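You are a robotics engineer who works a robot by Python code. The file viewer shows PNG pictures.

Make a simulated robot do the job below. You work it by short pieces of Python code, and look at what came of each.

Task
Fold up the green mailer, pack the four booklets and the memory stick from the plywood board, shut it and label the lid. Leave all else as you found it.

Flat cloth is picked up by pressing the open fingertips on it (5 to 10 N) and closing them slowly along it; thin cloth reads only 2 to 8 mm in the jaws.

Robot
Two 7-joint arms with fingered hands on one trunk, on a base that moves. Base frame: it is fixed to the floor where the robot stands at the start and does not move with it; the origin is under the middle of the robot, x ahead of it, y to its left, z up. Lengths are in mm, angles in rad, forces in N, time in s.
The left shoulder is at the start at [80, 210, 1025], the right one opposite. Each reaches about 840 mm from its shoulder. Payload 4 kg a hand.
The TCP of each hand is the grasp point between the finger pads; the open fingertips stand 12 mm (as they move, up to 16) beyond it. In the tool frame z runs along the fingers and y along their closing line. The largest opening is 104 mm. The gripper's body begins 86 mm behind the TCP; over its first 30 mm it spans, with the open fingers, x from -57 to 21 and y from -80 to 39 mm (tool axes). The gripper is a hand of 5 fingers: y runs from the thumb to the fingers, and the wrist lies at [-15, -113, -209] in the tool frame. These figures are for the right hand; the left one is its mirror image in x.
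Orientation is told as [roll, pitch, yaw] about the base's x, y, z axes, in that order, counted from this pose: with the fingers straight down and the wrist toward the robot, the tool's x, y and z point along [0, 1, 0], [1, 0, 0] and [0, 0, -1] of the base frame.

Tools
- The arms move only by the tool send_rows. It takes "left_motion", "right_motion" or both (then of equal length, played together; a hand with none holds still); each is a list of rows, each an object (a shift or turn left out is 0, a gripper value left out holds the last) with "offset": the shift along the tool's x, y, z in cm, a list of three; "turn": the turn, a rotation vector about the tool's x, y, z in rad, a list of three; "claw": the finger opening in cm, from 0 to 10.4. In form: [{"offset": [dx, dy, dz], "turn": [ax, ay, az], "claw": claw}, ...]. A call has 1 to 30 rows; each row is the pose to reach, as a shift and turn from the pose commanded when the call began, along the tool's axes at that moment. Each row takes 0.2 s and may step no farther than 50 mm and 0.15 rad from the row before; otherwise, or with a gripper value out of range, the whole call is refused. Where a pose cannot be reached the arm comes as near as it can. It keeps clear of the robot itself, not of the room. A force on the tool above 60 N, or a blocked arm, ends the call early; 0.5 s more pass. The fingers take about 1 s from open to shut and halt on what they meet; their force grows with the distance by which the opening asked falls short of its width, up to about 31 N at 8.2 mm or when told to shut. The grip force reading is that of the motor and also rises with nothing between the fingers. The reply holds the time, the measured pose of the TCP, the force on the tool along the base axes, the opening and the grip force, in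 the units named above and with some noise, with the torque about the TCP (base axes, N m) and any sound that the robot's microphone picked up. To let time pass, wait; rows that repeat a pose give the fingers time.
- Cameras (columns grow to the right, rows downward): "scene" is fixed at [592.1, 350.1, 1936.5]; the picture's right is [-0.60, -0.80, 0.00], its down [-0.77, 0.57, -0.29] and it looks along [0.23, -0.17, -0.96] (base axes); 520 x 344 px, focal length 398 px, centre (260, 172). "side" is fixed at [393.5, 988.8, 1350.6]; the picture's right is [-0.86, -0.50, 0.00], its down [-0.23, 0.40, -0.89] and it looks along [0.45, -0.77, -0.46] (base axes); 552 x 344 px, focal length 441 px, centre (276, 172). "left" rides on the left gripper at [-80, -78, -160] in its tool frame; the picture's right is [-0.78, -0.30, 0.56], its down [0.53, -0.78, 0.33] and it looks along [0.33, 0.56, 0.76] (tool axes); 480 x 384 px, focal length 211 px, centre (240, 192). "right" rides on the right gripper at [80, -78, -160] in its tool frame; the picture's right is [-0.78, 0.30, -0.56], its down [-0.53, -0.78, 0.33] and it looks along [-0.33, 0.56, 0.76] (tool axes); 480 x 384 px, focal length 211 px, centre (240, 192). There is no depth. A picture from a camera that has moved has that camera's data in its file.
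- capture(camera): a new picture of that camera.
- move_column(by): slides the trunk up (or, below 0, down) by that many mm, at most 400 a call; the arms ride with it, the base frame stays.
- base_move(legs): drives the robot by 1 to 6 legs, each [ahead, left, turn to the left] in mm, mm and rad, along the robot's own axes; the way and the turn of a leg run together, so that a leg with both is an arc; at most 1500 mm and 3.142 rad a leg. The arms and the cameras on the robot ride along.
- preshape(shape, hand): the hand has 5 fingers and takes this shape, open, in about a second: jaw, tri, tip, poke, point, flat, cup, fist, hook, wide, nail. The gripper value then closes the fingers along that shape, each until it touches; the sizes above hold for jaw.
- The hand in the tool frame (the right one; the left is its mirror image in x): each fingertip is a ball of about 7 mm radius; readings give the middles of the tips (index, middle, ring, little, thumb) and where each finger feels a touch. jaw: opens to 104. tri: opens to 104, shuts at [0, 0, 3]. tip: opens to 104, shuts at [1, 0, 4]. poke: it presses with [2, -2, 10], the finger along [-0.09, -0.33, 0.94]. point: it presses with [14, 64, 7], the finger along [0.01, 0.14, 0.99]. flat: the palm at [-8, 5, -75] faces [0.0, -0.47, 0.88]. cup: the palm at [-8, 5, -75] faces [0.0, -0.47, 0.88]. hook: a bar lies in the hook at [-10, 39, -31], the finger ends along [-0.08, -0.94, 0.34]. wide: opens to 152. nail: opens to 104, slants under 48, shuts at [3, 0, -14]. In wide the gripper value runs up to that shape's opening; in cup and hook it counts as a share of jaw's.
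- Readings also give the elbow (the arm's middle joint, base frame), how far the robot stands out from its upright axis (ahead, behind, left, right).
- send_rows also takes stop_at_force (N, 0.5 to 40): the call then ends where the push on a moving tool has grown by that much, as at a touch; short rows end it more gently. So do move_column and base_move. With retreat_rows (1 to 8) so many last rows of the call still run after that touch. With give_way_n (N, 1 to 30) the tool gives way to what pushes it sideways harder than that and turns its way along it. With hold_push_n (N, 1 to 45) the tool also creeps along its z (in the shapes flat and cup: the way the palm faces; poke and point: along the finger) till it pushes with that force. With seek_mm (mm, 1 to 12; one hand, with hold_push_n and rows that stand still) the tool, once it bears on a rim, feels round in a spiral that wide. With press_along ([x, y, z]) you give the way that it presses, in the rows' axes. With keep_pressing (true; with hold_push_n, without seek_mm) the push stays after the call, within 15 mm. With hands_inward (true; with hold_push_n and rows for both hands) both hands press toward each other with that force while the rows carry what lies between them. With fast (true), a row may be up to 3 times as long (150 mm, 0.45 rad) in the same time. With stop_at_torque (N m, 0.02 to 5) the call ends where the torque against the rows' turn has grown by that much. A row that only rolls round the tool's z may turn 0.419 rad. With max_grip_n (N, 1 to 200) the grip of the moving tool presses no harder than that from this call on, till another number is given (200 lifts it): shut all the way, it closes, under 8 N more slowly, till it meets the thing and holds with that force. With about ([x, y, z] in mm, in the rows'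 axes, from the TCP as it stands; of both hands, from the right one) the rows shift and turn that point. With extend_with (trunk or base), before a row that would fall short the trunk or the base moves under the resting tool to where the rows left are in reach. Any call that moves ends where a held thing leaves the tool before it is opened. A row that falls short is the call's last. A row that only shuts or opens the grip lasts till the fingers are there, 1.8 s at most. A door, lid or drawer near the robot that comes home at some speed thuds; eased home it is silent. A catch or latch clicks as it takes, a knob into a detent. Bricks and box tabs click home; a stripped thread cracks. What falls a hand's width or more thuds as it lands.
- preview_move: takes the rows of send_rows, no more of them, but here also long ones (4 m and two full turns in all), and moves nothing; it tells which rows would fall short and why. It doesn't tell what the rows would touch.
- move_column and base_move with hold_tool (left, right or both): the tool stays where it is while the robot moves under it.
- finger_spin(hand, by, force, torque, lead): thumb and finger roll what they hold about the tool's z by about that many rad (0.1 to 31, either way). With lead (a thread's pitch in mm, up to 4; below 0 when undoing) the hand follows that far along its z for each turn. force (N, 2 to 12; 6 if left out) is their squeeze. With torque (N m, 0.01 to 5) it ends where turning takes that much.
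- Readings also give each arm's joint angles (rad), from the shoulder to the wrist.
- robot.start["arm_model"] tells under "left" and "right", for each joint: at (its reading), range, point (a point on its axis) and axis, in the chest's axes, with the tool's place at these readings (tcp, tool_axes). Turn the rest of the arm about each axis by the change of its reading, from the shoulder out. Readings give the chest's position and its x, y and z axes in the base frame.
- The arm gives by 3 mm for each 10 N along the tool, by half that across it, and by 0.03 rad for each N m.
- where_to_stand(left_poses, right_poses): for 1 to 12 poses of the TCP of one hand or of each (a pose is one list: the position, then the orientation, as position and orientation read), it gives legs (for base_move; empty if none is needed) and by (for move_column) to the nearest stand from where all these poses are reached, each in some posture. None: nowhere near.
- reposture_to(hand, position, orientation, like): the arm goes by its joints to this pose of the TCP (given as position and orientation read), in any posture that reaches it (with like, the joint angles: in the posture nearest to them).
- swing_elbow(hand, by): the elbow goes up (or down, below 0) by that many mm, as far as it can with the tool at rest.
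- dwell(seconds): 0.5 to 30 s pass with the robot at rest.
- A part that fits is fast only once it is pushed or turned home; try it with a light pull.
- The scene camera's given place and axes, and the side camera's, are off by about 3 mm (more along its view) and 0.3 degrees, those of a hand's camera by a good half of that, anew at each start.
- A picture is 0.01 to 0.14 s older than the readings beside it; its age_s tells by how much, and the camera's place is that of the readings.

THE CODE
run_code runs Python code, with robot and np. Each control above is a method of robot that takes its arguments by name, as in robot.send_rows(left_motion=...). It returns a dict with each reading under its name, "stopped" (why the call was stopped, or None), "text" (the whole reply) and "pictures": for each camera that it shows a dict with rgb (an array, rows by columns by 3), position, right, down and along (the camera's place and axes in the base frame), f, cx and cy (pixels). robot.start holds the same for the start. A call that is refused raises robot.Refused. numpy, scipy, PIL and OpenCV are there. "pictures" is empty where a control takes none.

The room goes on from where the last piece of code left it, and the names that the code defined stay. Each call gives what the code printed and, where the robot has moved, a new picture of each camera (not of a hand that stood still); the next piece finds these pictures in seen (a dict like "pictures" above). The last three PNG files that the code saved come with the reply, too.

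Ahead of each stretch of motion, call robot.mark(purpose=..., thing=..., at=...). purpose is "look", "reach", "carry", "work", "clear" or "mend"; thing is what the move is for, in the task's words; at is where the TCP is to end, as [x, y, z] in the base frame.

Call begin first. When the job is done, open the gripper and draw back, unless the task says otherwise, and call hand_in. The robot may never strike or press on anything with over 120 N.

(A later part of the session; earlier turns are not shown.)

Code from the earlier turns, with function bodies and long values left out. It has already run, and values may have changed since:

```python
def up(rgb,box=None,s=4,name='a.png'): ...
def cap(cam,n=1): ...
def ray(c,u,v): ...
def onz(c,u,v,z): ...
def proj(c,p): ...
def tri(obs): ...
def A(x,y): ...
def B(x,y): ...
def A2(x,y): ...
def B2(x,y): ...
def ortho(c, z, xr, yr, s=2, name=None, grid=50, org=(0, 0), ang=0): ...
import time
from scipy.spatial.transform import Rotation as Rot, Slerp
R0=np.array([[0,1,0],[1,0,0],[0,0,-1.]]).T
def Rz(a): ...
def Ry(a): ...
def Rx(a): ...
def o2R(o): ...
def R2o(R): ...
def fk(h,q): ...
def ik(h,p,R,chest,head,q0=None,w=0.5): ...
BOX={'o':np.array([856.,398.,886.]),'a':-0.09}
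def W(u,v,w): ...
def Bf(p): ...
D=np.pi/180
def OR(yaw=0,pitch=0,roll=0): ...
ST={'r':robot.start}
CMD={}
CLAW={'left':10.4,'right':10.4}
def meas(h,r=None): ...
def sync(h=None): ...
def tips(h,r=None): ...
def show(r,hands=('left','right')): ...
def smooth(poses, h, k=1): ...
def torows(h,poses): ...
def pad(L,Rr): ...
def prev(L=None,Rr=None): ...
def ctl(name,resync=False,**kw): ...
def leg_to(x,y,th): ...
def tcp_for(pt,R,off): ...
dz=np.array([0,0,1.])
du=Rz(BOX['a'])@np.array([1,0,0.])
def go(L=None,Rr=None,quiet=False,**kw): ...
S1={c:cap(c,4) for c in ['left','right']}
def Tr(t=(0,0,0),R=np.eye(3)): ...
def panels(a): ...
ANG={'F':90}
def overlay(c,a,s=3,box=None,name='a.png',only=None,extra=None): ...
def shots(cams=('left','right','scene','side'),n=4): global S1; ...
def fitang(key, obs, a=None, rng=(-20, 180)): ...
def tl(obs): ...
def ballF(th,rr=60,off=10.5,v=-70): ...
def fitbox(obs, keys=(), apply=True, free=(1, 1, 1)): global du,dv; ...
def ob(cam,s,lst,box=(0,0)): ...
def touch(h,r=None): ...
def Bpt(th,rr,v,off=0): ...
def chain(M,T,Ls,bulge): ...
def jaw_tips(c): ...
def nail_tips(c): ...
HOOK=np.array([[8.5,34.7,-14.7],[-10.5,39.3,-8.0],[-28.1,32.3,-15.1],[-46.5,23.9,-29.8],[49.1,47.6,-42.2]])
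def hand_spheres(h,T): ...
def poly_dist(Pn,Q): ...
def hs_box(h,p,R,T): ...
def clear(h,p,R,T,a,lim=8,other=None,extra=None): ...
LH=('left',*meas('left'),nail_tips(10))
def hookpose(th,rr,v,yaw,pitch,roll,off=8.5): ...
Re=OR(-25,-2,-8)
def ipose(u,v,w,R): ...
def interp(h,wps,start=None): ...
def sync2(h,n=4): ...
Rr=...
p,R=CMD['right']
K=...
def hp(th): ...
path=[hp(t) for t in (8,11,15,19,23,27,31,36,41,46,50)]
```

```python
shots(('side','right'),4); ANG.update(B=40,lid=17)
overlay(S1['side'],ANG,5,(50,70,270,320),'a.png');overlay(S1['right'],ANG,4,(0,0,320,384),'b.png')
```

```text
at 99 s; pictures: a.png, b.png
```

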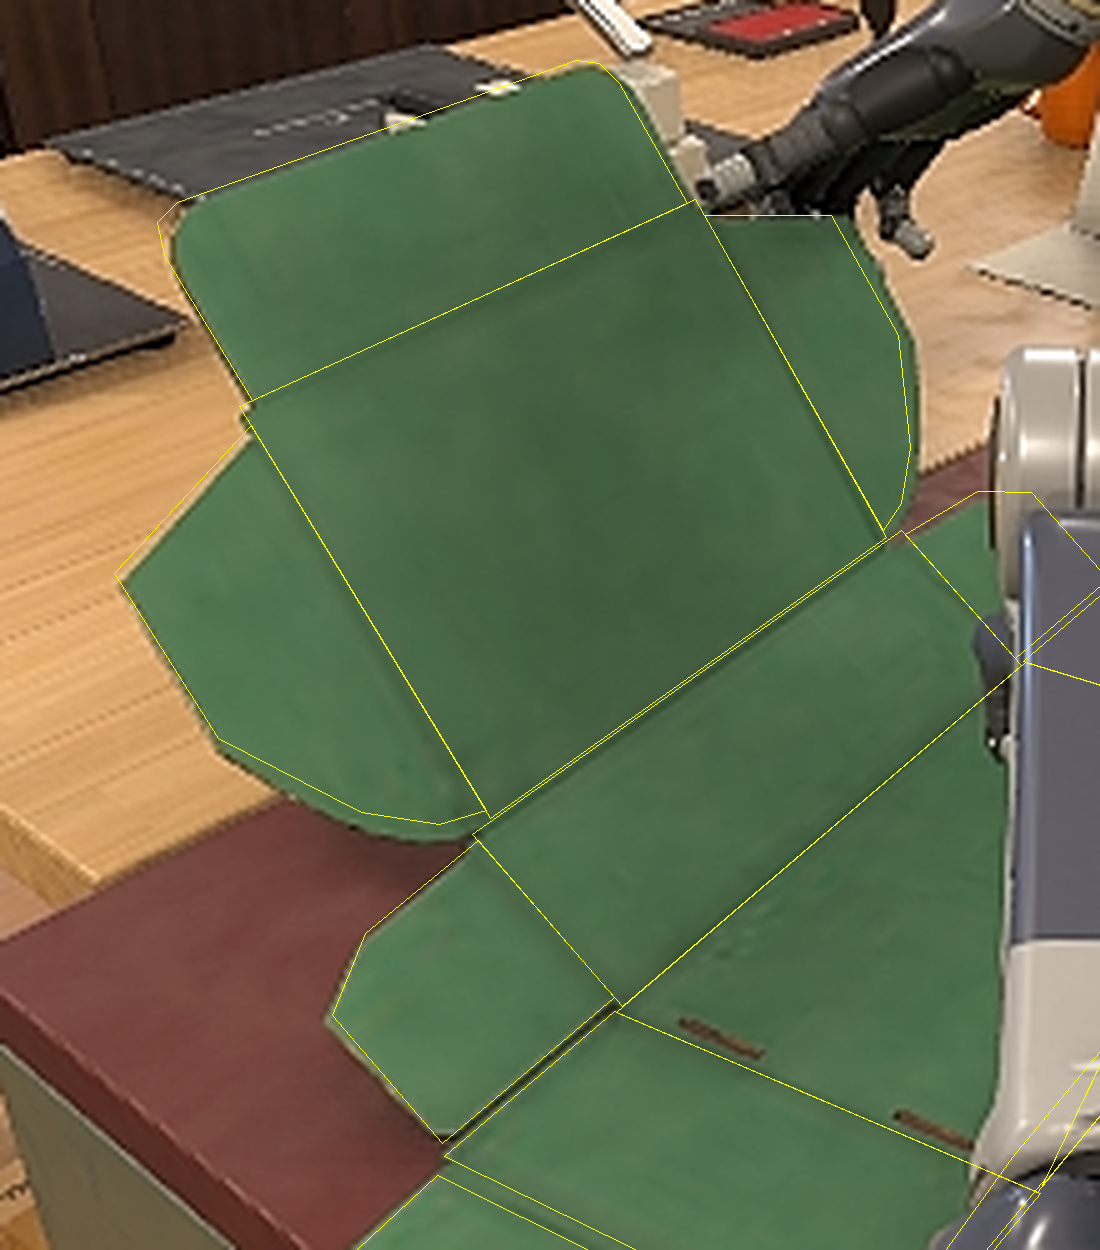

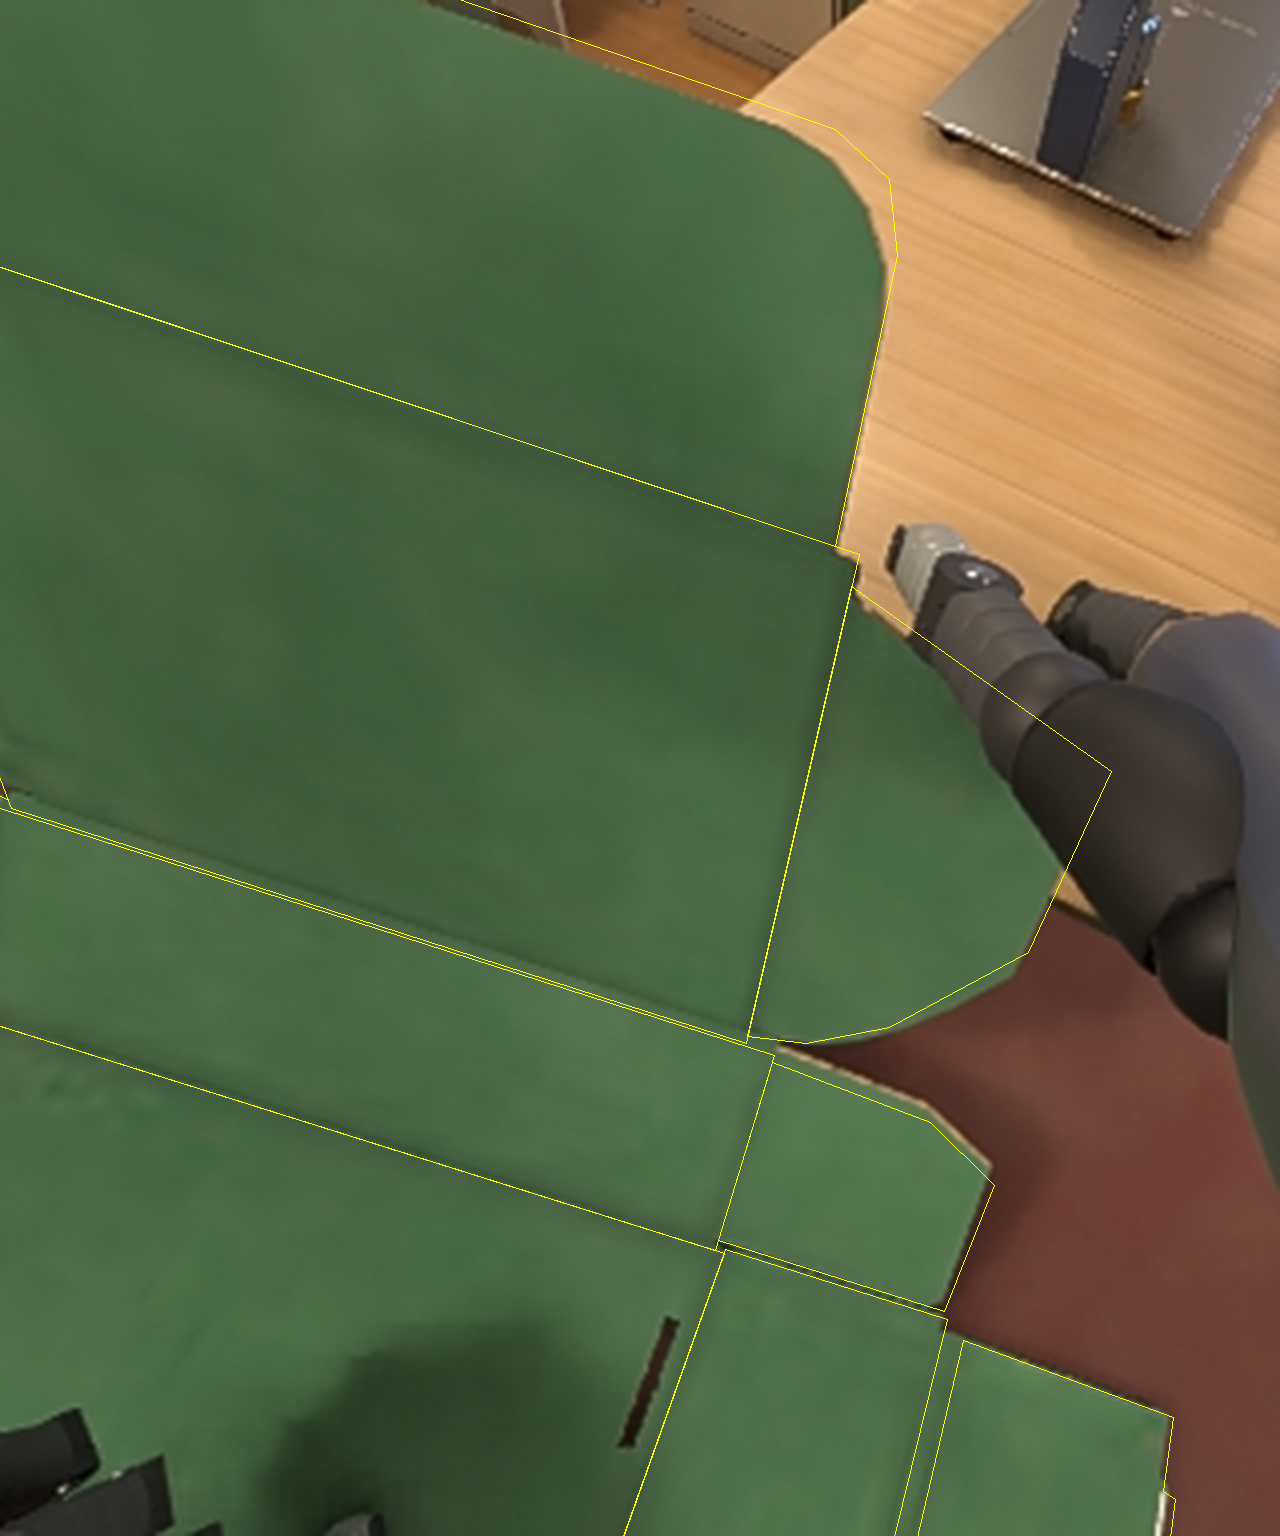

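```python
ANG.update(B=38,lid=21)
from scipy.optimize import minimize
def lidpt(B,lid,h,v,off):
    # point at height h along wall+lid, off mm on the outer side
    if h<=74.5: a=B*D; q=np.array([79+h*np.cos(a),1.2+h*np.sin(a)])
    else: a=(B+lid)*D; q=np.array([79+74.5*np.cos(B*D)+(h-74.5)*np.cos(a),1.2+74.5*np.sin(B*D)+(h-74.5)*np.sin(a)])
    return np.array([q[0]+off*np.sin(a),v,q[1]-off*np.cos(a)])
SH={'right':np.array([364.,219,1226]),'left':np.array([405.,637,1226])}
def pen(h,p,R,T,PP,skip=(),margin=4,tmargin=5,other=None):
    names,Pb,rr=hs_box(h,p,R,T); m=~np.isin(names,skip); c=0
    for k,Q in PP.items():
        d=poly_dist(Pb[m],Q)-rr[m]; c+=np.sum(np.maximum(0,margin-d)**2)
    c+=np.sum(np.maximum(0,tmargin+np.where(rr>20,20,0)-(Pb[:,2]-rr))**2)
    if other is not None:
        n2,P2,r2=other; dd=np.linalg.norm(Pb[::2,None]-P2[None,::2],axis=2)-rr[::2,None]-r2[None,::2]; c+=np.sum(np.maximum(0,15-dd)**2)
    wr=p+R@np.array([-15 if h=='right' else 15,-113,-209.]); c+=np.maximum(0,np.linalg.norm(wr-SH[h])-565)**2
    return c
TN=nail_tips(9.0); IT=TN[0]
def Rside(B,tilt,tw=0):
    # fingers point inward (+v) and by tilt toward the hinge; tool y is the wall's outer normal
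    n=np.array([np.sin(B*D),0,-np.cos(B*D)]); e=np.array([np.cos(B*D),0,np.sin(B*D)])
    z=np.array([0,1,0])*np.cos(tilt*D)-e*np.sin(tilt*D); R=np.c_[np.cross(n,z),n,z]
    return Rz(BOX['a'])@R@Rx(tw*D)
sol=[];Rp=Rside(40,25,0);xp=np.array([125,-122.])
t0=time.time()
for B,ht in [(15,125),(28,115),(42,105),(56,98),(70,92),(85,90),(100,88),(115,88),(128,88),(140,88)]:
    a=dict(ANG,B=B,lid=9); PP={k:v for k,v in panels(a).items() if k in ('B','lid','fR','eBR','eFR','F','T')}
    def f(x):
        R=Rot.from_rotvec(x[:3]/50).as_matrix()@Rp; p=tcp_for(W(*lidpt(B,9,x[3],x[4],8.3)),R,IT)
        return pen('right',p,R,TN,PP,('idx3',))+0.3*np.sum(x[:3]**2)*(0.1 if B==15 else 1)+0.5*(x[3]-ht)**2+1.0*(x[4]+120)**2
    s=minimize(f,np.r_[0,0,0,xp],method='Powell',options=dict(maxfev=500,xtol=.05,ftol=.01))
    Rp=Rot.from_rotvec(s.x[:3]/50).as_matrix()@Rp; xp=s.x[3:]; p=tcp_for(W(*lidpt(B,9,*xp,8.3)),Rp,IT)
    q,e,m=ik('right',p,Rp,np.array(ST['r']['chest position']),-0.1,np.array(ST['r']['right_joint angles']) if not sol else sol[-1][-1])
    sol.append((B,xp,p,Rp,q))
    print(B,xp,'ypr',Rot.from_matrix(Rz(-BOX['a'])@Rp@R0.T).as_euler('ZYX')/D,'step %.0f'%(np.linalg.norm(s.x[:3])/50/D),clear('right',p,Rp,TN,a,5,LH if B<120 else None),'wr',Bf(p+Rp@[-15,-113,-209.]),'ik %.1f %.2f'%(e,m),q)
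print(time.time()-t0)
```

```text
15 [ 124.3 -120.8] ypr [ 7.9 66.9 99.2] step 32 {'idx3/fR': 0, 'mid2/fR': 3, 'mid1/fR': 3, 'idx1/fR': 3, 'idx3/lid': 5} wr [ 119.2 -338.9  165.1] ik 0.0 0.74 [ 0.4  0.9 -0.8  0.8  1.6 -1.3  1.3]
28 [ 115. -120.] ypr [ 7.9 66.9 99.2] step 0 {'idx3/fR': 0, 'idx3/lid': 4} wr [ 101.5 -338.1  185.8] ik 0.0 0.75 [ 0.5  0.9 -0.9  1.   1.7 -1.3  1.4]
42 [ 105. -120.] ypr [ 7.9 66.9 99.2] step 0 {'idx3/fR': 0, 'idx3/lid': 4} wr [  79.4 -338.1  201.5] ik 0.0 0.76 [ 0.6  0.9 -1.   1.2  1.7 -1.2  1.5]
56 [  98. -120.] ypr [ 7.9 66.9 99.2] step 0 {'idx3/fR': 0, 'idx3/lid': 4} wr [  57.5 -338.1  212.7] ik 0.0 0.77 [ 0.7  0.9 -1.1  1.3  1.7 -1.2  1.5]
70 [  92. -120.] ypr [ 7.9 66.9 99.2] step 0 {'idx3/fR': 0, 'idx3/lid': 4, 'idx2/fR': 4, 'mid2/fR': 5, 'mid1/fR': 5} wr [  35.3 -338.1  218.7] ik 0.0 0.78 [ 0.8  0.9 -1.1  1.4  1.7 -1.2  1.6]
85 [  89.1 -120.6] ypr [  8.6  64.7 102.4] step 3 {'idx3/fR': 0, 'mid2/fR': 3, 'mid1/fR': 3, 'idx3/lid': 4, 'idx2/fR': 4} wr [  -1.  -338.8  213.4] ik 0.0 0.81 [ 0.9  0.8 -1.2  1.5  1.6 -1.2  1.6]
100 [  87.2 -121.1] ypr [ 10.   57.9 106.8] step 8 {'idx3/fR': 0, 'mid2/fR': 3, 'idx2/fR': 3, 'mid1/fR': 3, 'idx2/eBR': 4, 'idx1/eBR': 4, 'th1/fR': 4, 'th2/fR': 4, 'idx3/lid': 5, 'th3/fR': 5} wr [ -45.7 -341.   188.2] ik 0.0 0.78 [ 1.   0.5 -1.1  1.7  1.5 -1.2  1.5]
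115 [  91.2 -126.3] ypr [ 25.5  59.4 134.5] step 17 {'idx3/fR': -3, 'mid2/fR': 0, 'idx2/fR': 0, 'mid3/fR': 1, 'th2/fR': 1, 'idx2/eBR': 2, 'idx1/eBR': 2, 'idx3/eBR': 4, 'th3/fR': 4, 'mid1/fR': 5} wr [ -94.2 -346.3  147.9] ik 0.0 0.60 [ 0.9  0.1 -0.7  1.8  1.4 -1.4  1.5]
128 [  88.6 -124.9] ypr [ 24.4  50.9 142.7] step 12 {'idx3/fR': -5, 'idx2/fR': -1, 'idx3/eBR': 2, 'idx2/eBR': 2, 'mid2/fR': 2, 'mid3/fR': 2, 'th2/fR': 3} wr [-143.9 -328.6   91.8] ik 0.0 0.79 [-0.4 -0.1  0.5  1.8  1.5 -1.2  1.3]
140 [  88.1 -127.1] ypr [ 10.7  41.7 125.5] step 15 {'idx3/fR': -3, 'mid2/fR': -2, 'mid3/fR': -1, 'idx2/fR': 1, 'th1/fR': 2, 'palm/SR': 2, 'palm/eFR': 3, 'idx3/eBR': 3, 'idx2/eBR': 3, 'th2/fR': 3, 'lit1/SR': 3, 'mid1/fR': 5, 'palm/IR': 5} wr [-164.5 -325.5   71.8] ik 0.0 0.80 [-0.4 -0.2  0.5  1.8  1.6 -1.1  0.9]
3.731245756149292
at 99 s; pictures: none, as the robot has not moved
```

```python
_panels=panels
def panels(a):
    out=_panels(a); g=lambda k:a.get(k,0)*D
    Tl=Tr((0,0,1.2))@Tr((79,0,0),Ry(-g('B')))@Tr((74.5,0,0),Ry(-g('lid')))
    for s,n in ((1,'L'),(-1,'R')):
        T=Tl@Tr((0,s*111,0),Rx(s*g('f'+n)))
        out['f'+n]=(T@np.array([[x,s*y,0,1] for x,y in [(1,0),(7,19),(26,40),(67,64),(124,64),(145,0)]]).T).T[:,:3]
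    return out
def tip_tips(c): return np.array([[0.7,c*5+6.7,3.3],[-9.4,-3.5,-45.8],[-25.4,-7.3,-52.2],[-36.8,-9.3,-55.8],[0.4,-c*5-7.5,2]])
def opt_seq(frames,Rp,xp,T,IT,off,skip,first=0.1):
    sol=[];q=np.array(ST['r']['right_joint angles'])
    for i,(B,ht,Rref,wt) in enumerate(frames):
        a=dict(ANG,B=B,lid=9); PP={k:v for k,v in panels(a).items() if k in ('B','lid','fR','eBR','eFR','F','T','SR','IR')}
        Rb=Rref if Rref is not None else Rp
        def f(x):
            R=Rot.from_rotvec(x[:3]/50).as_matrix()@Rb; p=tcp_for(W(*lidpt(B,9,x[3],x[4],off)),R,IT)
            return pen('right',p,R,T,PP,skip,tmargin=15)+wt*np.sum(x[:3]**2)+0.5*(x[3]-ht)**2+1.0*(x[4]+121)**2
        s=minimize(f,np.r_[0,0,0,xp],method='Powell',options=dict(maxfev=600,xtol=.05,ftol=.01))
        Rp=Rot.from_rotvec(s.x[:3]/50).as_matrix()@Rb; xp=s.x[3:]; p=tcp_for(W(*lidpt(B,9,*xp,off)),Rp,IT)
        q,e,m=ik('right',p,Rp,np.array(ST['r']['chest position']),-0.1,q); sol.append((B,xp,p,Rp,q))
        Rl=Rz(-BOX['a'])@Rp
        print(B,xp,'y',Rl[:,1].round(2).tolist(),'z',Rl[:,2].round(2).tolist(),clear('right',p,Rp,T,a,4,LH if B<112 else None),'wr',Bf(p+Rp@[-15,-113,-209.]),'ik %.1f %.2f'%(e,m),'L',{k:v for k,v in clear(*LH,a).items() if k.split('/')[1] in('lid','T','B','fL')} if B<120 else '')
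    return sol
T8=tip_tips(7.0)
s1=opt_seq([(15,125,Rside(25,10),.05),(30,115,Rside(40,12),.05),(45,105,Rside(52,15),.05),(60,98,Rside(65,18),.05),(75,94,Rside(78,22),.05),(90,92,Rside(92,25),.05),(104,92,Rside(105,27),.05)],None,np.array([125,-121.]),T8,T8[0],8.3,('idx3',))
T0=tip_tips(0.1)
s2=opt_seq([(104,92,Rside(108,27),.2),(116,92,Rside(112,27),.2),(128,92,Rside(116,27),.2),(140,92,Rside(120,27),.2)],None,np.array([92,-121.]),T0,np.array([0.5,0,3]),0,('idx3','th3'))
```

```text
15 [ 123.  -122.8] y [0.08, -0.09, -0.99] z [0.14, 0.99, -0.08] {'idx3/fR': 0, 'mid2/fR': 2, 'mid1/fR': 2, 'idx2/fR': 3, 'idx1/fR': 3} wr [ 140.2 -316.2  201.2] ik 0.0 0.71 L {}
30 [ 112.3 -123.3] y [0.54, -0.12, -0.83] z [0.1, 0.99, -0.08] {'idx3/fR': 0, 'mid2/fR': 2, 'mid1/fR': 2, 'idx2/fR': 3, 'idx1/fR': 4} wr [  60.1 -314.4  192.9] ik 0.0 0.92 L {}
45 [ 103.3 -122.3] y [0.79, -0.11, -0.6] z [0.03, 0.99, -0.13] {'idx3/fR': 0, 'mid2/fR': 3, 'mid1/fR': 3, 'idx2/fR': 4} wr [  16.9 -317.6  181.6] ik 0.0 0.97 L {}
60 [  97.  -121.7] y [0.92, -0.04, -0.39] z [-0.03, 0.98, -0.19] {'idx3/fR': 0, 'mid2/fR': 3, 'mid1/fR': 3} wr [  -9.8 -326.2  169.1] ik 0.0 0.95 L {}
75 [  93.4 -121.6] y [0.98, 0.0, -0.17] z [-0.05, 0.97, -0.24] {'idx3/fR': 0, 'mid2/fR': 4, 'mid1/fR': 4} wr [ -36.2 -331.9  154.9] ik 0.0 0.90 L {}
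90 [  91.2 -121.6] y [1.0, 0.02, 0.07] z [0.0, 0.95, -0.3] {'idx3/fR': 0, 'lit2/eBR': 4, 'lit1/eBR': 4, 'mid2/fR': 4, 'mid1/fR': 4} wr [ -68.6 -332.4  130.4] ik 0.0 0.85 L {}
104 [  91.1 -121.9] y [0.95, 0.05, 0.29] z [0.05, 0.95, -0.32] {'idx3/fR': 0, 'lit2/eBR': 4, 'lit1/eBR': 4, 'mid2/fR': 4, 'mid1/fR': 4} wr [ -91.  -335.8   99.4] ik 0.0 0.80 L {}
104 [  90.8 -122.3] y [0.95, 0.12, 0.29] z [0.02, 0.9, -0.45] {'th3/fR': -2, 'idx3/fR': -1, 'mid2/fR': 3, 'mid3/fR': 3, 'lit2/eBR': 4, 'lit3/eBR': 4} wr [ -51.5 -332.8  137.4] ik 0.1 0.94 L {}
116 [  90.9 -122. ] y [0.93, 0.1, 0.35] z [0.07, 0.89, -0.46] {'th3/fR': -2, 'idx3/fR': -1, 'mid2/fR': 3, 'mid3/fR': 3, 'idx3/lid': 4, 'lit2/eBR': 4, 'lit3/eBR': 4} wr [ -78.8 -328.3  126.7] ik 0.0 0.86 L {'wrist/T': -25, 'wrist/lid': -8, 'palm/lid': -5, 'lit1/lid': -3}
128 [  91.1 -122.6] y [0.89, 0.06, 0.46] z [0.16, 0.89, -0.42] {'th3/fR': -2, 'idx3/fR': -1, 'mid2/fR': 3, 'mid3/fR': 3, 'lit2/eBR': 4, 'lit3/eBR': 4, 'th1/fR': 4} wr [-105.9 -325.7   96.2] ik 0.0 0.86 L 
140 [  90.  -129.3] y [0.85, 0.13, 0.5] z [0.11, 0.89, -0.43] {'th3/fR': -3, 'idx3/fR': -2, 'th1/fR': 0, 'th2/fR': 1, 'lit2/eBR': 4} wr [-104.5 -340.4   81. ] ik 0.0 0.75 L
at 99 s; pictures: none, as the robot has not moved
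```

```python
robot.mark(purpose='reach',thing='green mailer, back wall',at=W(230,-225,90).tolist())
path=[hookpose(t,rr,v,-3,8,25)+(10.4,) for t,rr,v in [(45,186,-152),(38,187,-154),(31,189,-157),(25,192,-163),(20,195,-175)]]
R1=Rot.from_rotvec(Rot.from_matrix(s1[0][3]@path[-1][1].T).as_rotvec()*0.3).as_matrix()@path[-1][1]
path+=interp('right',[(W(228,-225,92),R1,10.4,3)],start=path[-1][:2])
for p,R,c in path[-4:]: print(clear('right',p,R,HOOK,dict(ANG,B=15,lid=9)))
prev(None,path)
r=go(None,path)
r=ctl('preshape',shape='tip',hand='right'); CLAW['right']=10.4; print(r['right_fingertips'])
shots(('side','right'),4); ANG.update(B=15,lid=9)
overlay(S1['side'],ANG,5,(50,100,270,320),'a.png');overlay(S1['right'],ANG,3,None,'b.png')
```

```text
{}
{}
{}
{}
every row is in reach
right fingertips at the last pose, as now bent (base frame): [[999.0, 234.0, 974.0], [991.0, 225.0, 957.0], [979.0, 210.0, 955.0], [965.0, 190.0, 961.0], [1038.0, 242.0, 1005.0]]
t 101.3 stopped: None
  right box [ 226.3 -224.5   92. ] ypr [-16.1  29.   37.5] F [0.2 0.5 0.2] w 39.8 g 0.1 lag [ 1.7 -0.5  0. ]
  > left_still pressing with: 20
  > left_touch: [[-2.5, 54.3, 10.5], -, -, -, [0.8, -61.3, 9.2]]
  > right joints allow a turn about the tool's z of: [0.698, -1.047]
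t 102.2 stopped: None
  left box [-35.8 -16.   11.3] ypr [-55.1  -0.8  -0.3] F [-0.4 -0.1 20. ] w 84.7 g 0.0 lag [ 2.6  1.5 -6.5]
  right box [ 226.3 -224.2   91.9] ypr [-16.   28.9  37.4] F [-0.1  0.2 -0.1] w 95.2 g 0.1 lag [ 1.7 -0.8  0.1]
  > left_still pressing with: 20
  > left_touch: [[-4.1, 55.0, 10.9], -, -, -, [1.4, -61.3, 9.3]]
[[0.6, 54.4, 3.7], [-8.6, -2.6, -42.9], [-25.6, -6.3, -50.8], [-37.7, -7.5, -59.0], [5.7, -54.4, 2.5]]
at 103 s; pictures: scene, right, side, a.png, b.png
```

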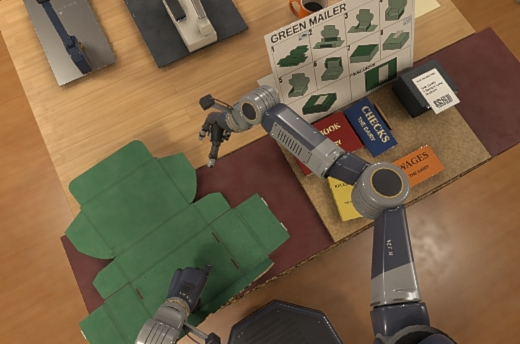

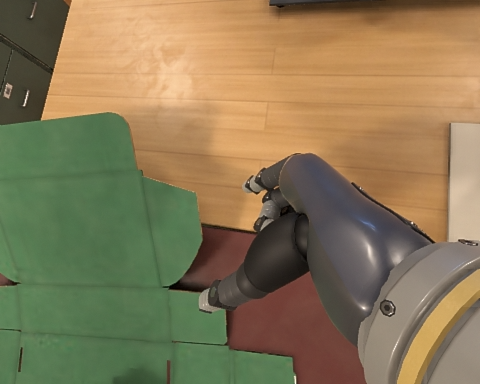

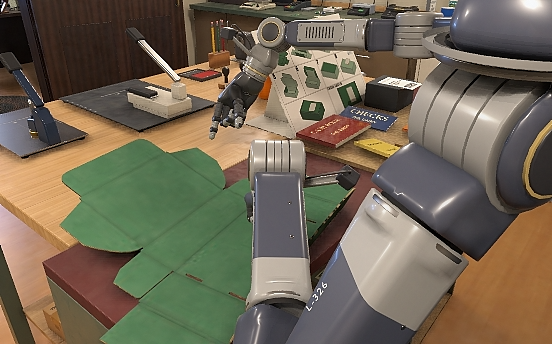

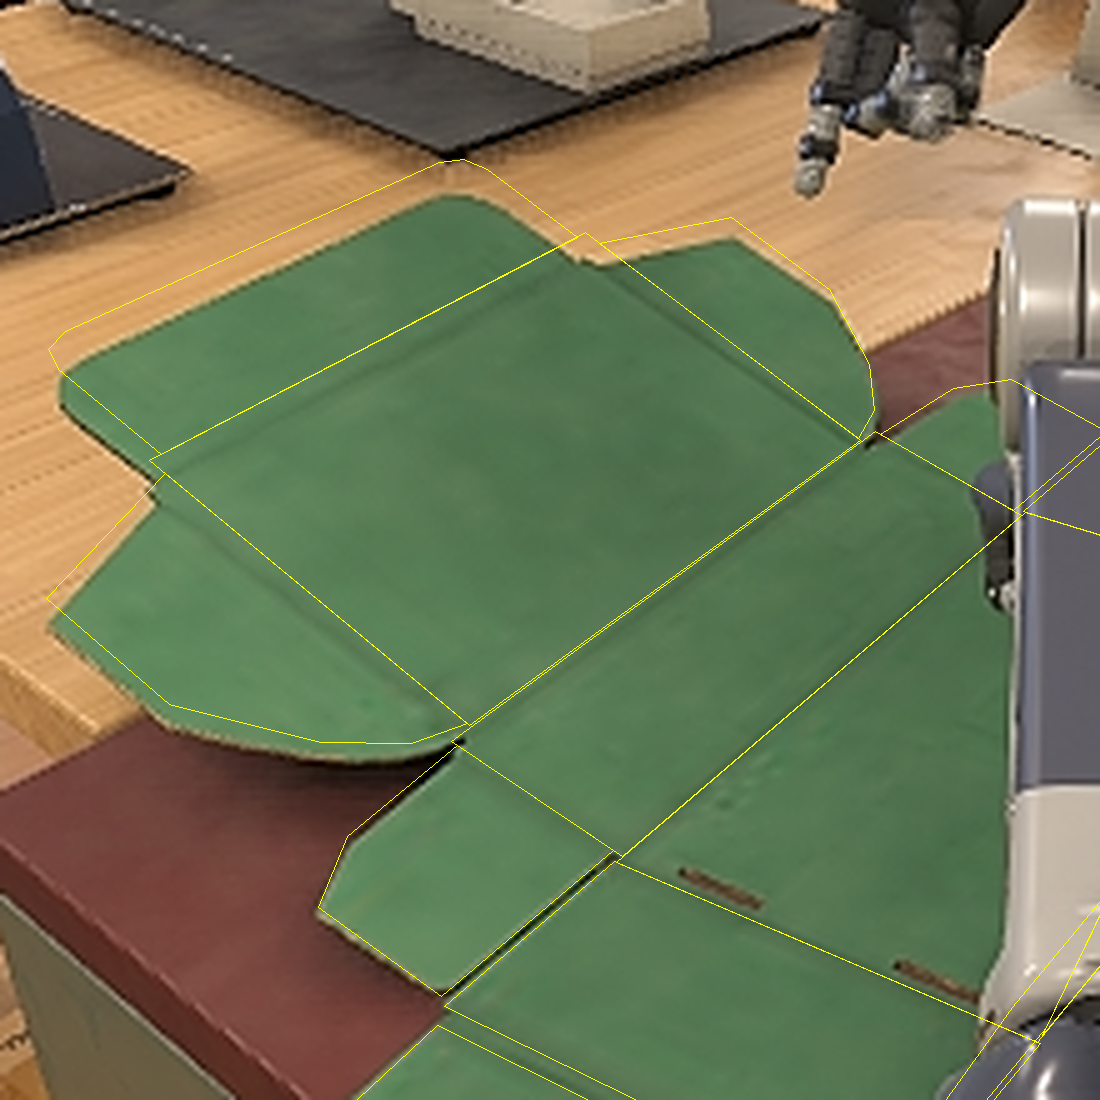

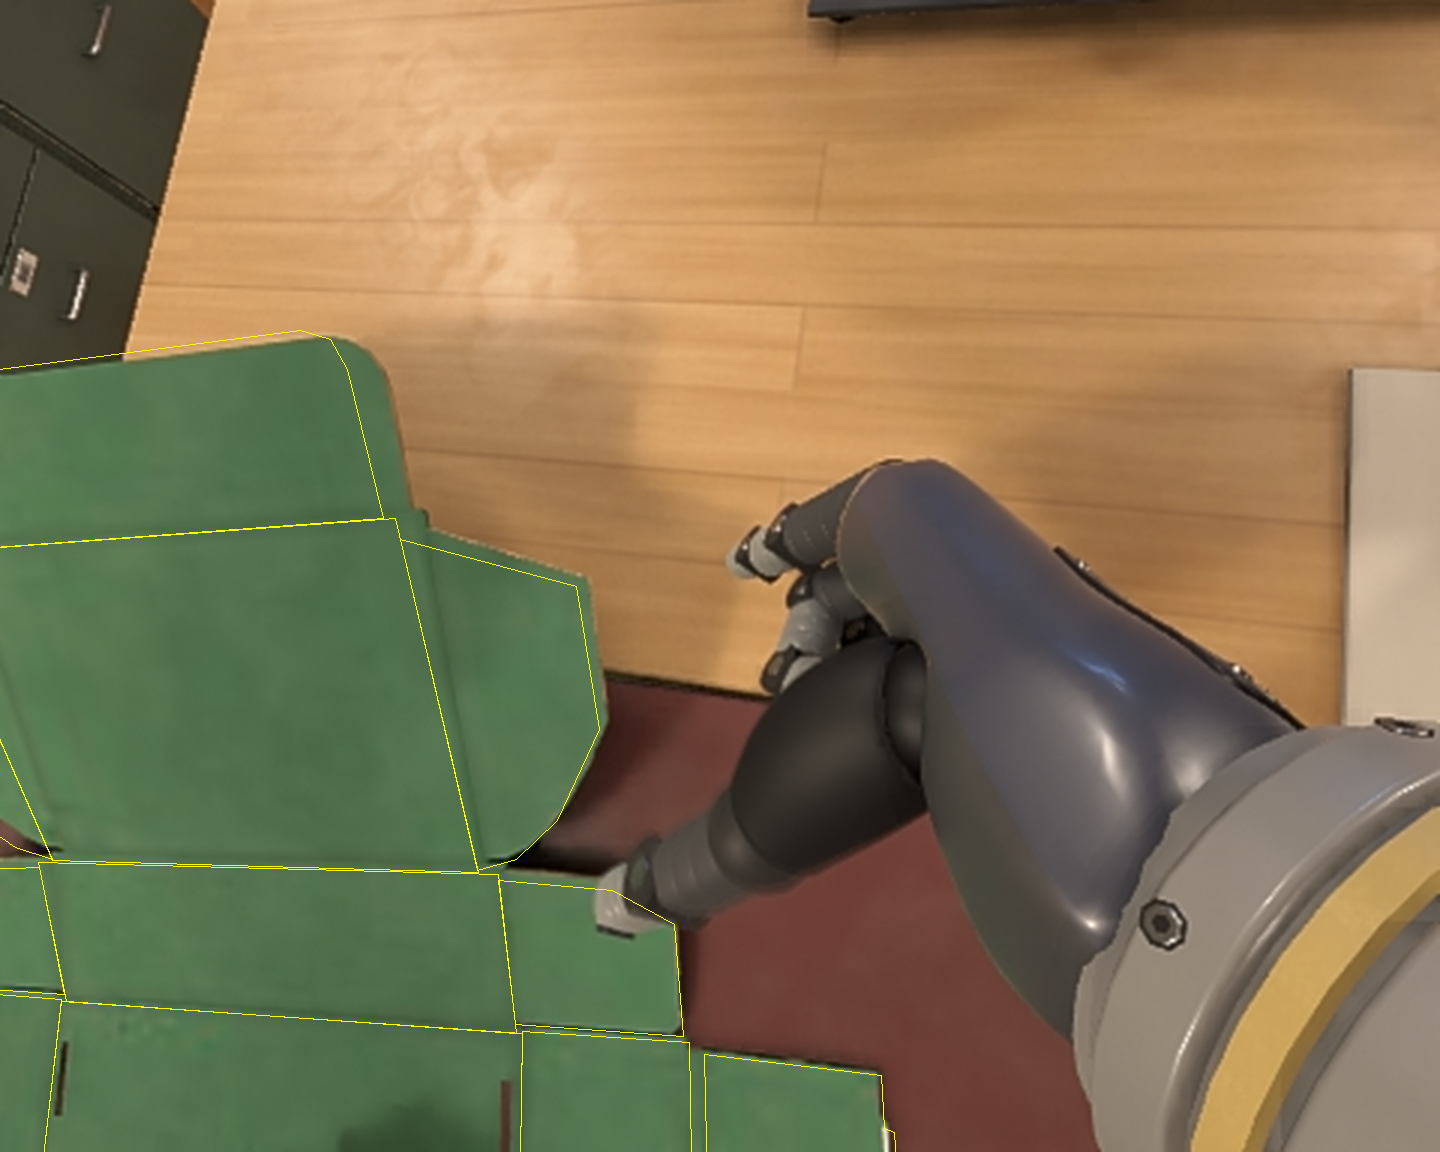

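```python
obs=ob('side',5,[(48,623,('fL',4)),(736,239,('fR',4)),(465,741,('lid',3)),(866,446,('lid',0)),(619,858,(80.5,120,1.2)),(319,913,('eBL',2))],(50,100))+ob('right',3,[(587,577,('fR',4)),(608,718,('fR',3)),(675,922,('eBR',2)),(427,512,('lid',1)),(882,1077,('IR',10))])
fitbox(obs,('B','lid'))
T9=tip_tips(8.5); I9=T9[0]
def sp(B,lid,h,v,R,off=8.3,c=8.5): return (tcp_for(W(*lidpt(B,lid,h,v,off)),R,tip_tips(c)[0]),R,c)
Ra=s1[0][3]
stage=sp(ANG['B'],ANG['lid'],128,-200,Ra,12)
pre=sp(ANG['B'],ANG['lid'],128,-222,Ra,-5)
path=smooth(interp('right',[(pre[0],pre[1],8.5,6),(stage[0],stage[1],8.5,3),(None,None,None,1)]),'right')
for p,R,c in path: print(Bf(p+R@tip_tips(c)[0]),clear('right',p,R,tip_tips(c),ANG,10))
prev(None,path)
```

```text
shift [ 0.2  0.1 -0.2] {'B': np.float64(11.7), 'lid': np.float64(7.9)} res [-0.3  0.6 -1.7  0.5  0.7 -1.4 -1.2  0.4 -0.1 -0.7 -0.3 -0.1  1.3  0.7
  0.1  0.7  0.5 -0.5 -1.   0.6 -0.2 -0. ]
[ 269.5 -236.7   57.3] {}
[ 261.  -236.8   53.1] {}
[ 252.3 -236.2   49.4] {}
[ 243.5 -235.1   46.2] {}
[ 234.6 -233.3   43.6] {}
[ 225.8 -231.1   41.5] {}
[ 217.2 -228.4   40.1] {}
[ 208.7 -225.4   39.3] {}
[ 202.  -220.3   37.9] {}
[ 202.5 -214.7   33.7] {}
[ 204.4 -207.3   28.4] {}
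[ 205.9 -201.8   24.4] {}
[ 206.4 -200.    23.1] {}
every row is in reach
right fingertips at the last pose, as now bent (base frame): [[941.0, 271.0, 899.0], [922.0, 228.0, 961.0], [904.0, 223.0, 963.0], [891.0, 217.0, 964.0], [931.0, 281.0, 1013.0]]
at 105 s; pictures: scene, right, side
```

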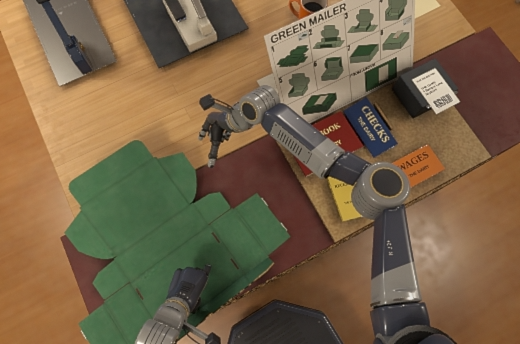

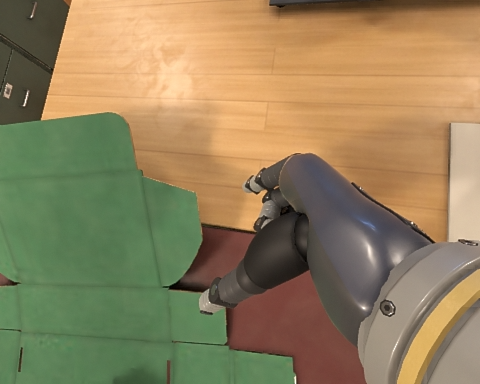

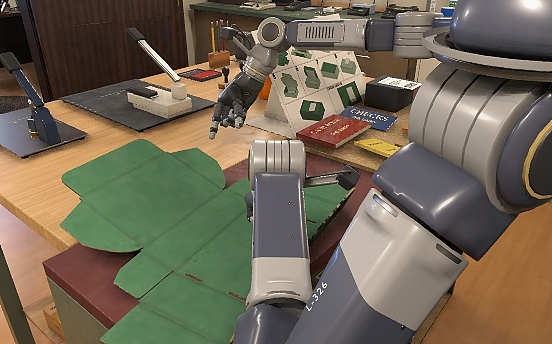

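```python
r=go(None,path); print(Bf(tips('right')[0]),r['right_fingertips'],r['right_joint angles'],r['right_elbow'])
shots(('right',),3);overlay(S1['right'],ANG,3,None,'b.png')
```

```text
t 110.1 stopped: None
  right box [ 200.6 -197.8   73.2] ypr [-49.2  82.9  48.2] F [-0.6 -1.2 -0.4] w 85.6 g 0.2 lag [ 0.4 -0.9 -1.1]
  > left_still pressing with: 20
  > left_touch: [[-3.2, 55.2, 9.5], -, -, -, [1.0, -60.8, 8.7]]
  > right joints allow a turn about the tool's z of: [0.349, -2.094]
[ 205.4 -197.9   25.1] [[0.3, 48.1, 4.5], [-8.8, -4.1, -46.1], [-24.6, -7.3, -55.3], [-35.9, -8.0, -61.6], [0.3, -50.0, 3.6]] [0.492, 1.243, -1.396, 0.637, 2.098, -1.276, 1.489] [589.3, 47.9, 1123.4]
at 110 s; pictures: scene, right, side, b.png
```

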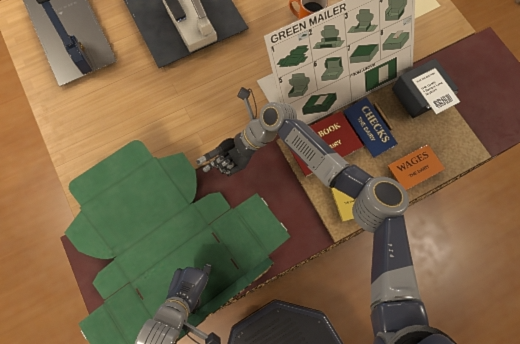

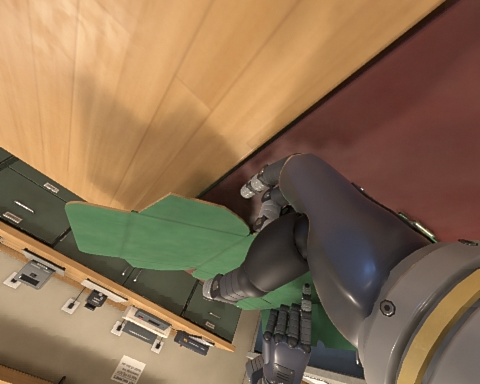

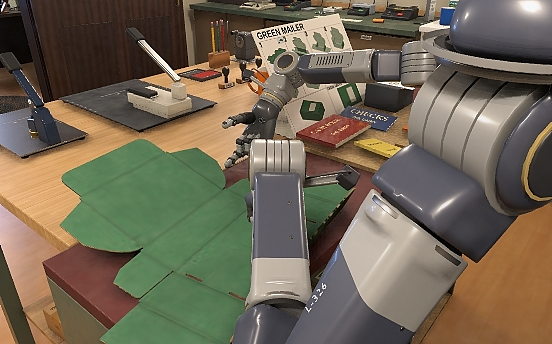

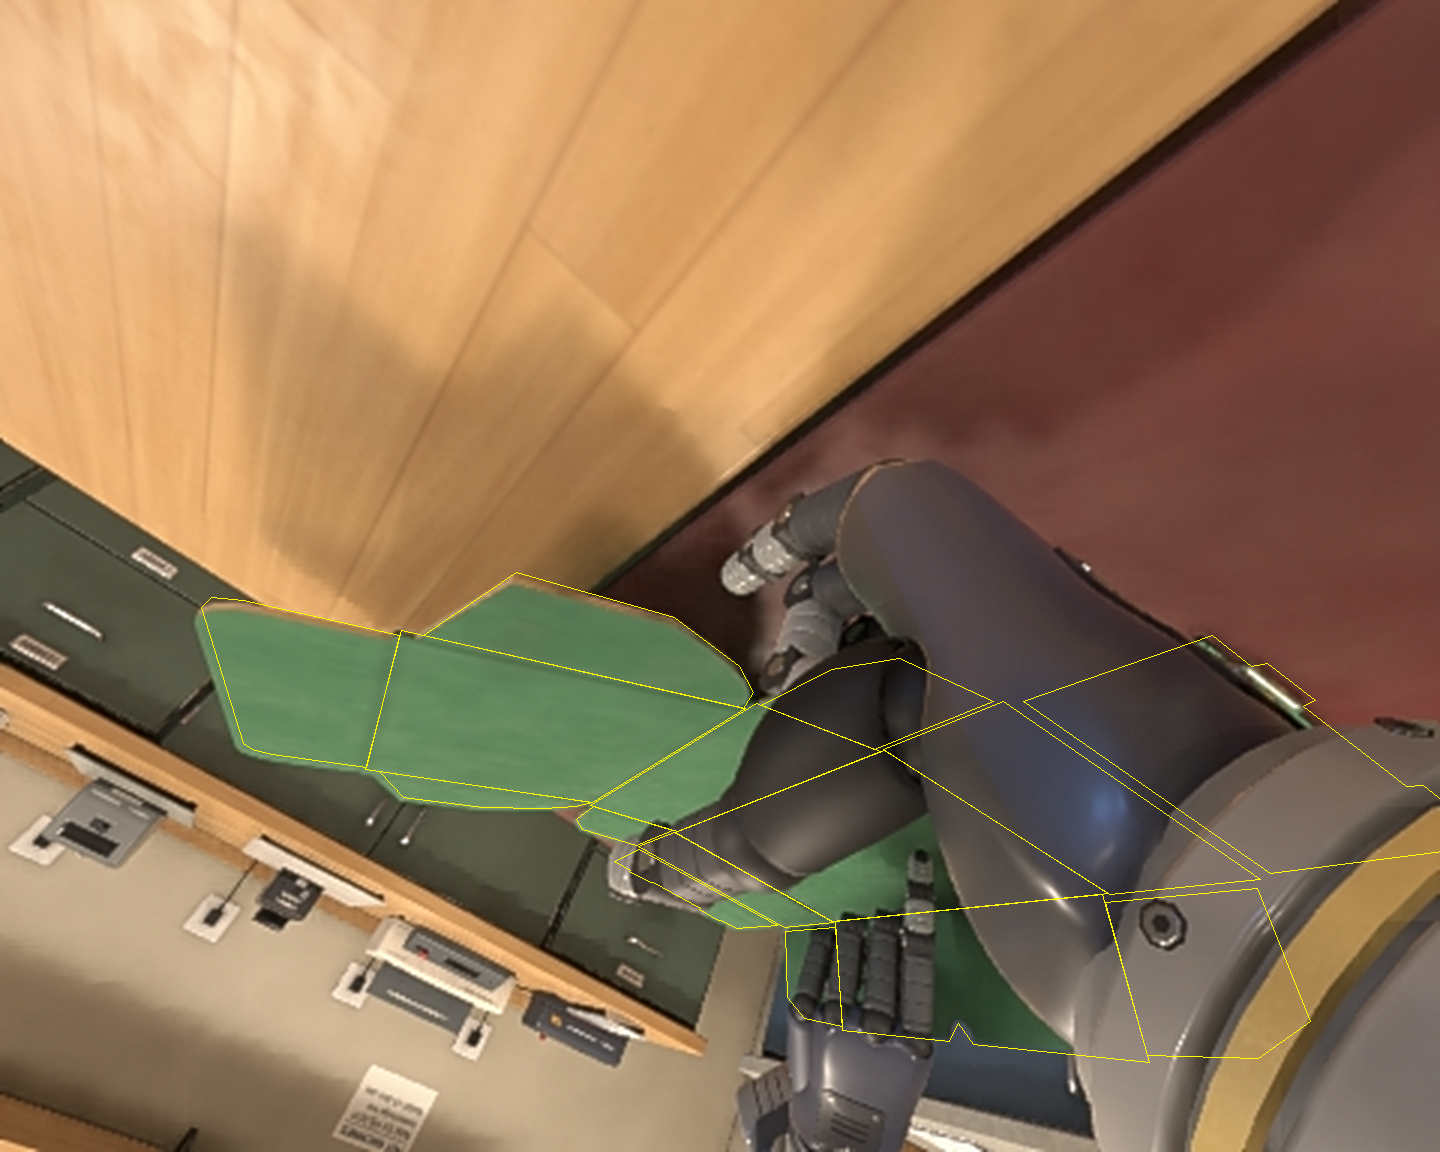

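```python
robot.mark(purpose='work',thing='green mailer, back wall',at=s1[-1][2].tolist())
Bs=[s[0] for s in s1]; sl=Slerp(Bs,Rot.from_matrix([s[3] for s in s1]))
def s1p(B,c=8.5,lid=None):
    h=np.interp(B,Bs,[s[1][0] for s in s1]); lid=np.interp(B,[12,30,60,104],[8,11,12,12]) if lid is None else lid
    return sp(B,lid,h,-122,sl(np.clip(B,15,104)).as_matrix(),8.3,c)
e1=sp(11.7,7.9,126,-175,Ra,13.5); e2=sp(11.7,7.9,124,-124,Ra,12)
path=interp('right',[(e1[0],Ra,8.5,1),(e2[0],Ra,8.5,3)])+[s1p(B) for B in (15,20,26,33,40,47,54,61,68,75)]
prev(None,path)
r=go(None,path); print(Bf(tips('right')[0]),r['right_joint angles'],r['right_elbow'])
shots(('right','side'),3);ANG.update(B=75,lid=12);overlay(S1['right'],ANG,2.5,None,'b.png');overlay(S1['side'],ANG,3,(40,20,340,320),'a.png')
```

```text
every row is in reach
right fingertips at the last pose, as now bent (base frame): [[841.0, 350.0, 973.0], [791.0, 297.0, 986.0], [786.0, 285.0, 974.0], [783.0, 276.0, 965.0], [744.0, 347.0, 991.0]]
Traceback (most recent call last):
  File "code54", line 10, in <module>
    r=go(None,path); print(Bf(tips('right')[0]),r['right_joint angles'],r['right_elbow'])
  File "code21", line 7, in go
    r=robot.send_rows(**kw); ST['r']=r
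Refused: row 6 steps farther than a row can; nothing moved
at 110 s; pictures: scene, side
```

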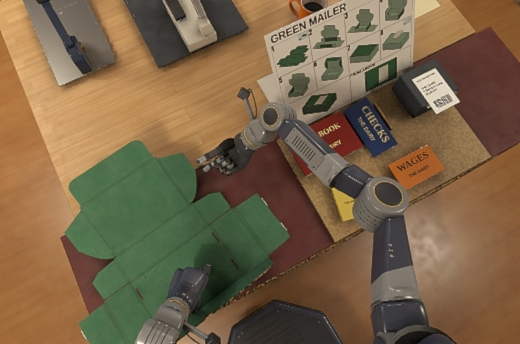

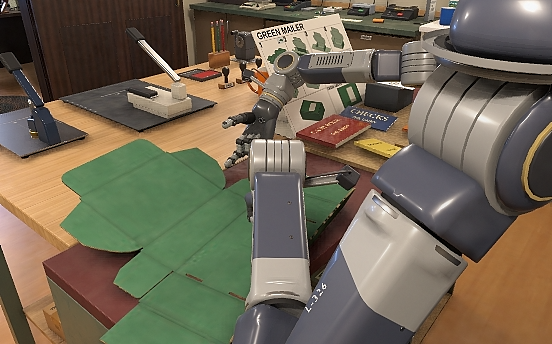

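```python
def dense(h,path,start=None): return interp(h,[(p,R,c,1) for p,R,c in path],start)
path=dense('right',path); print(len(path))
r=go(None,path); print(Bf(tips('right')[0]),r['right_joint angles'],r['right_elbow'])
shots(('right','side'),3);ANG.update(B=75,lid=12);overlay(S1['right'],ANG,2.5,None,'b.png');overlay(S1['side'],ANG,3,(40,20,340,320),'a.png')
```

```text
19
t 116.7 stopped: None
  right box [  61.4 -125.2  104.8] ypr [ 0.2 10.  75.9] F [ 2.8 -1.4  2. ] w 84.5 g 0.0 lag [-2.3 -0.6 -4.5]
  > left_still pressing with: 20
  > left_touch: [[-2.3, 54.6, 9.8], -, -, -, [-0.4, -61.4, 8.5]]
  > right_touch: [[0.0, 45.0, 4.2], -, -, -, -]
  > right joints allow a turn about the tool's z of: [2.793, -2.094]
[ 110.5 -121.6   94.7] [1.121, 0.784, -1.552, 1.625, 1.778, -0.67, 0.496] [416.1, 13.3, 1008.5]
at 117 s; pictures: scene, right, side, b.png, a.png
```

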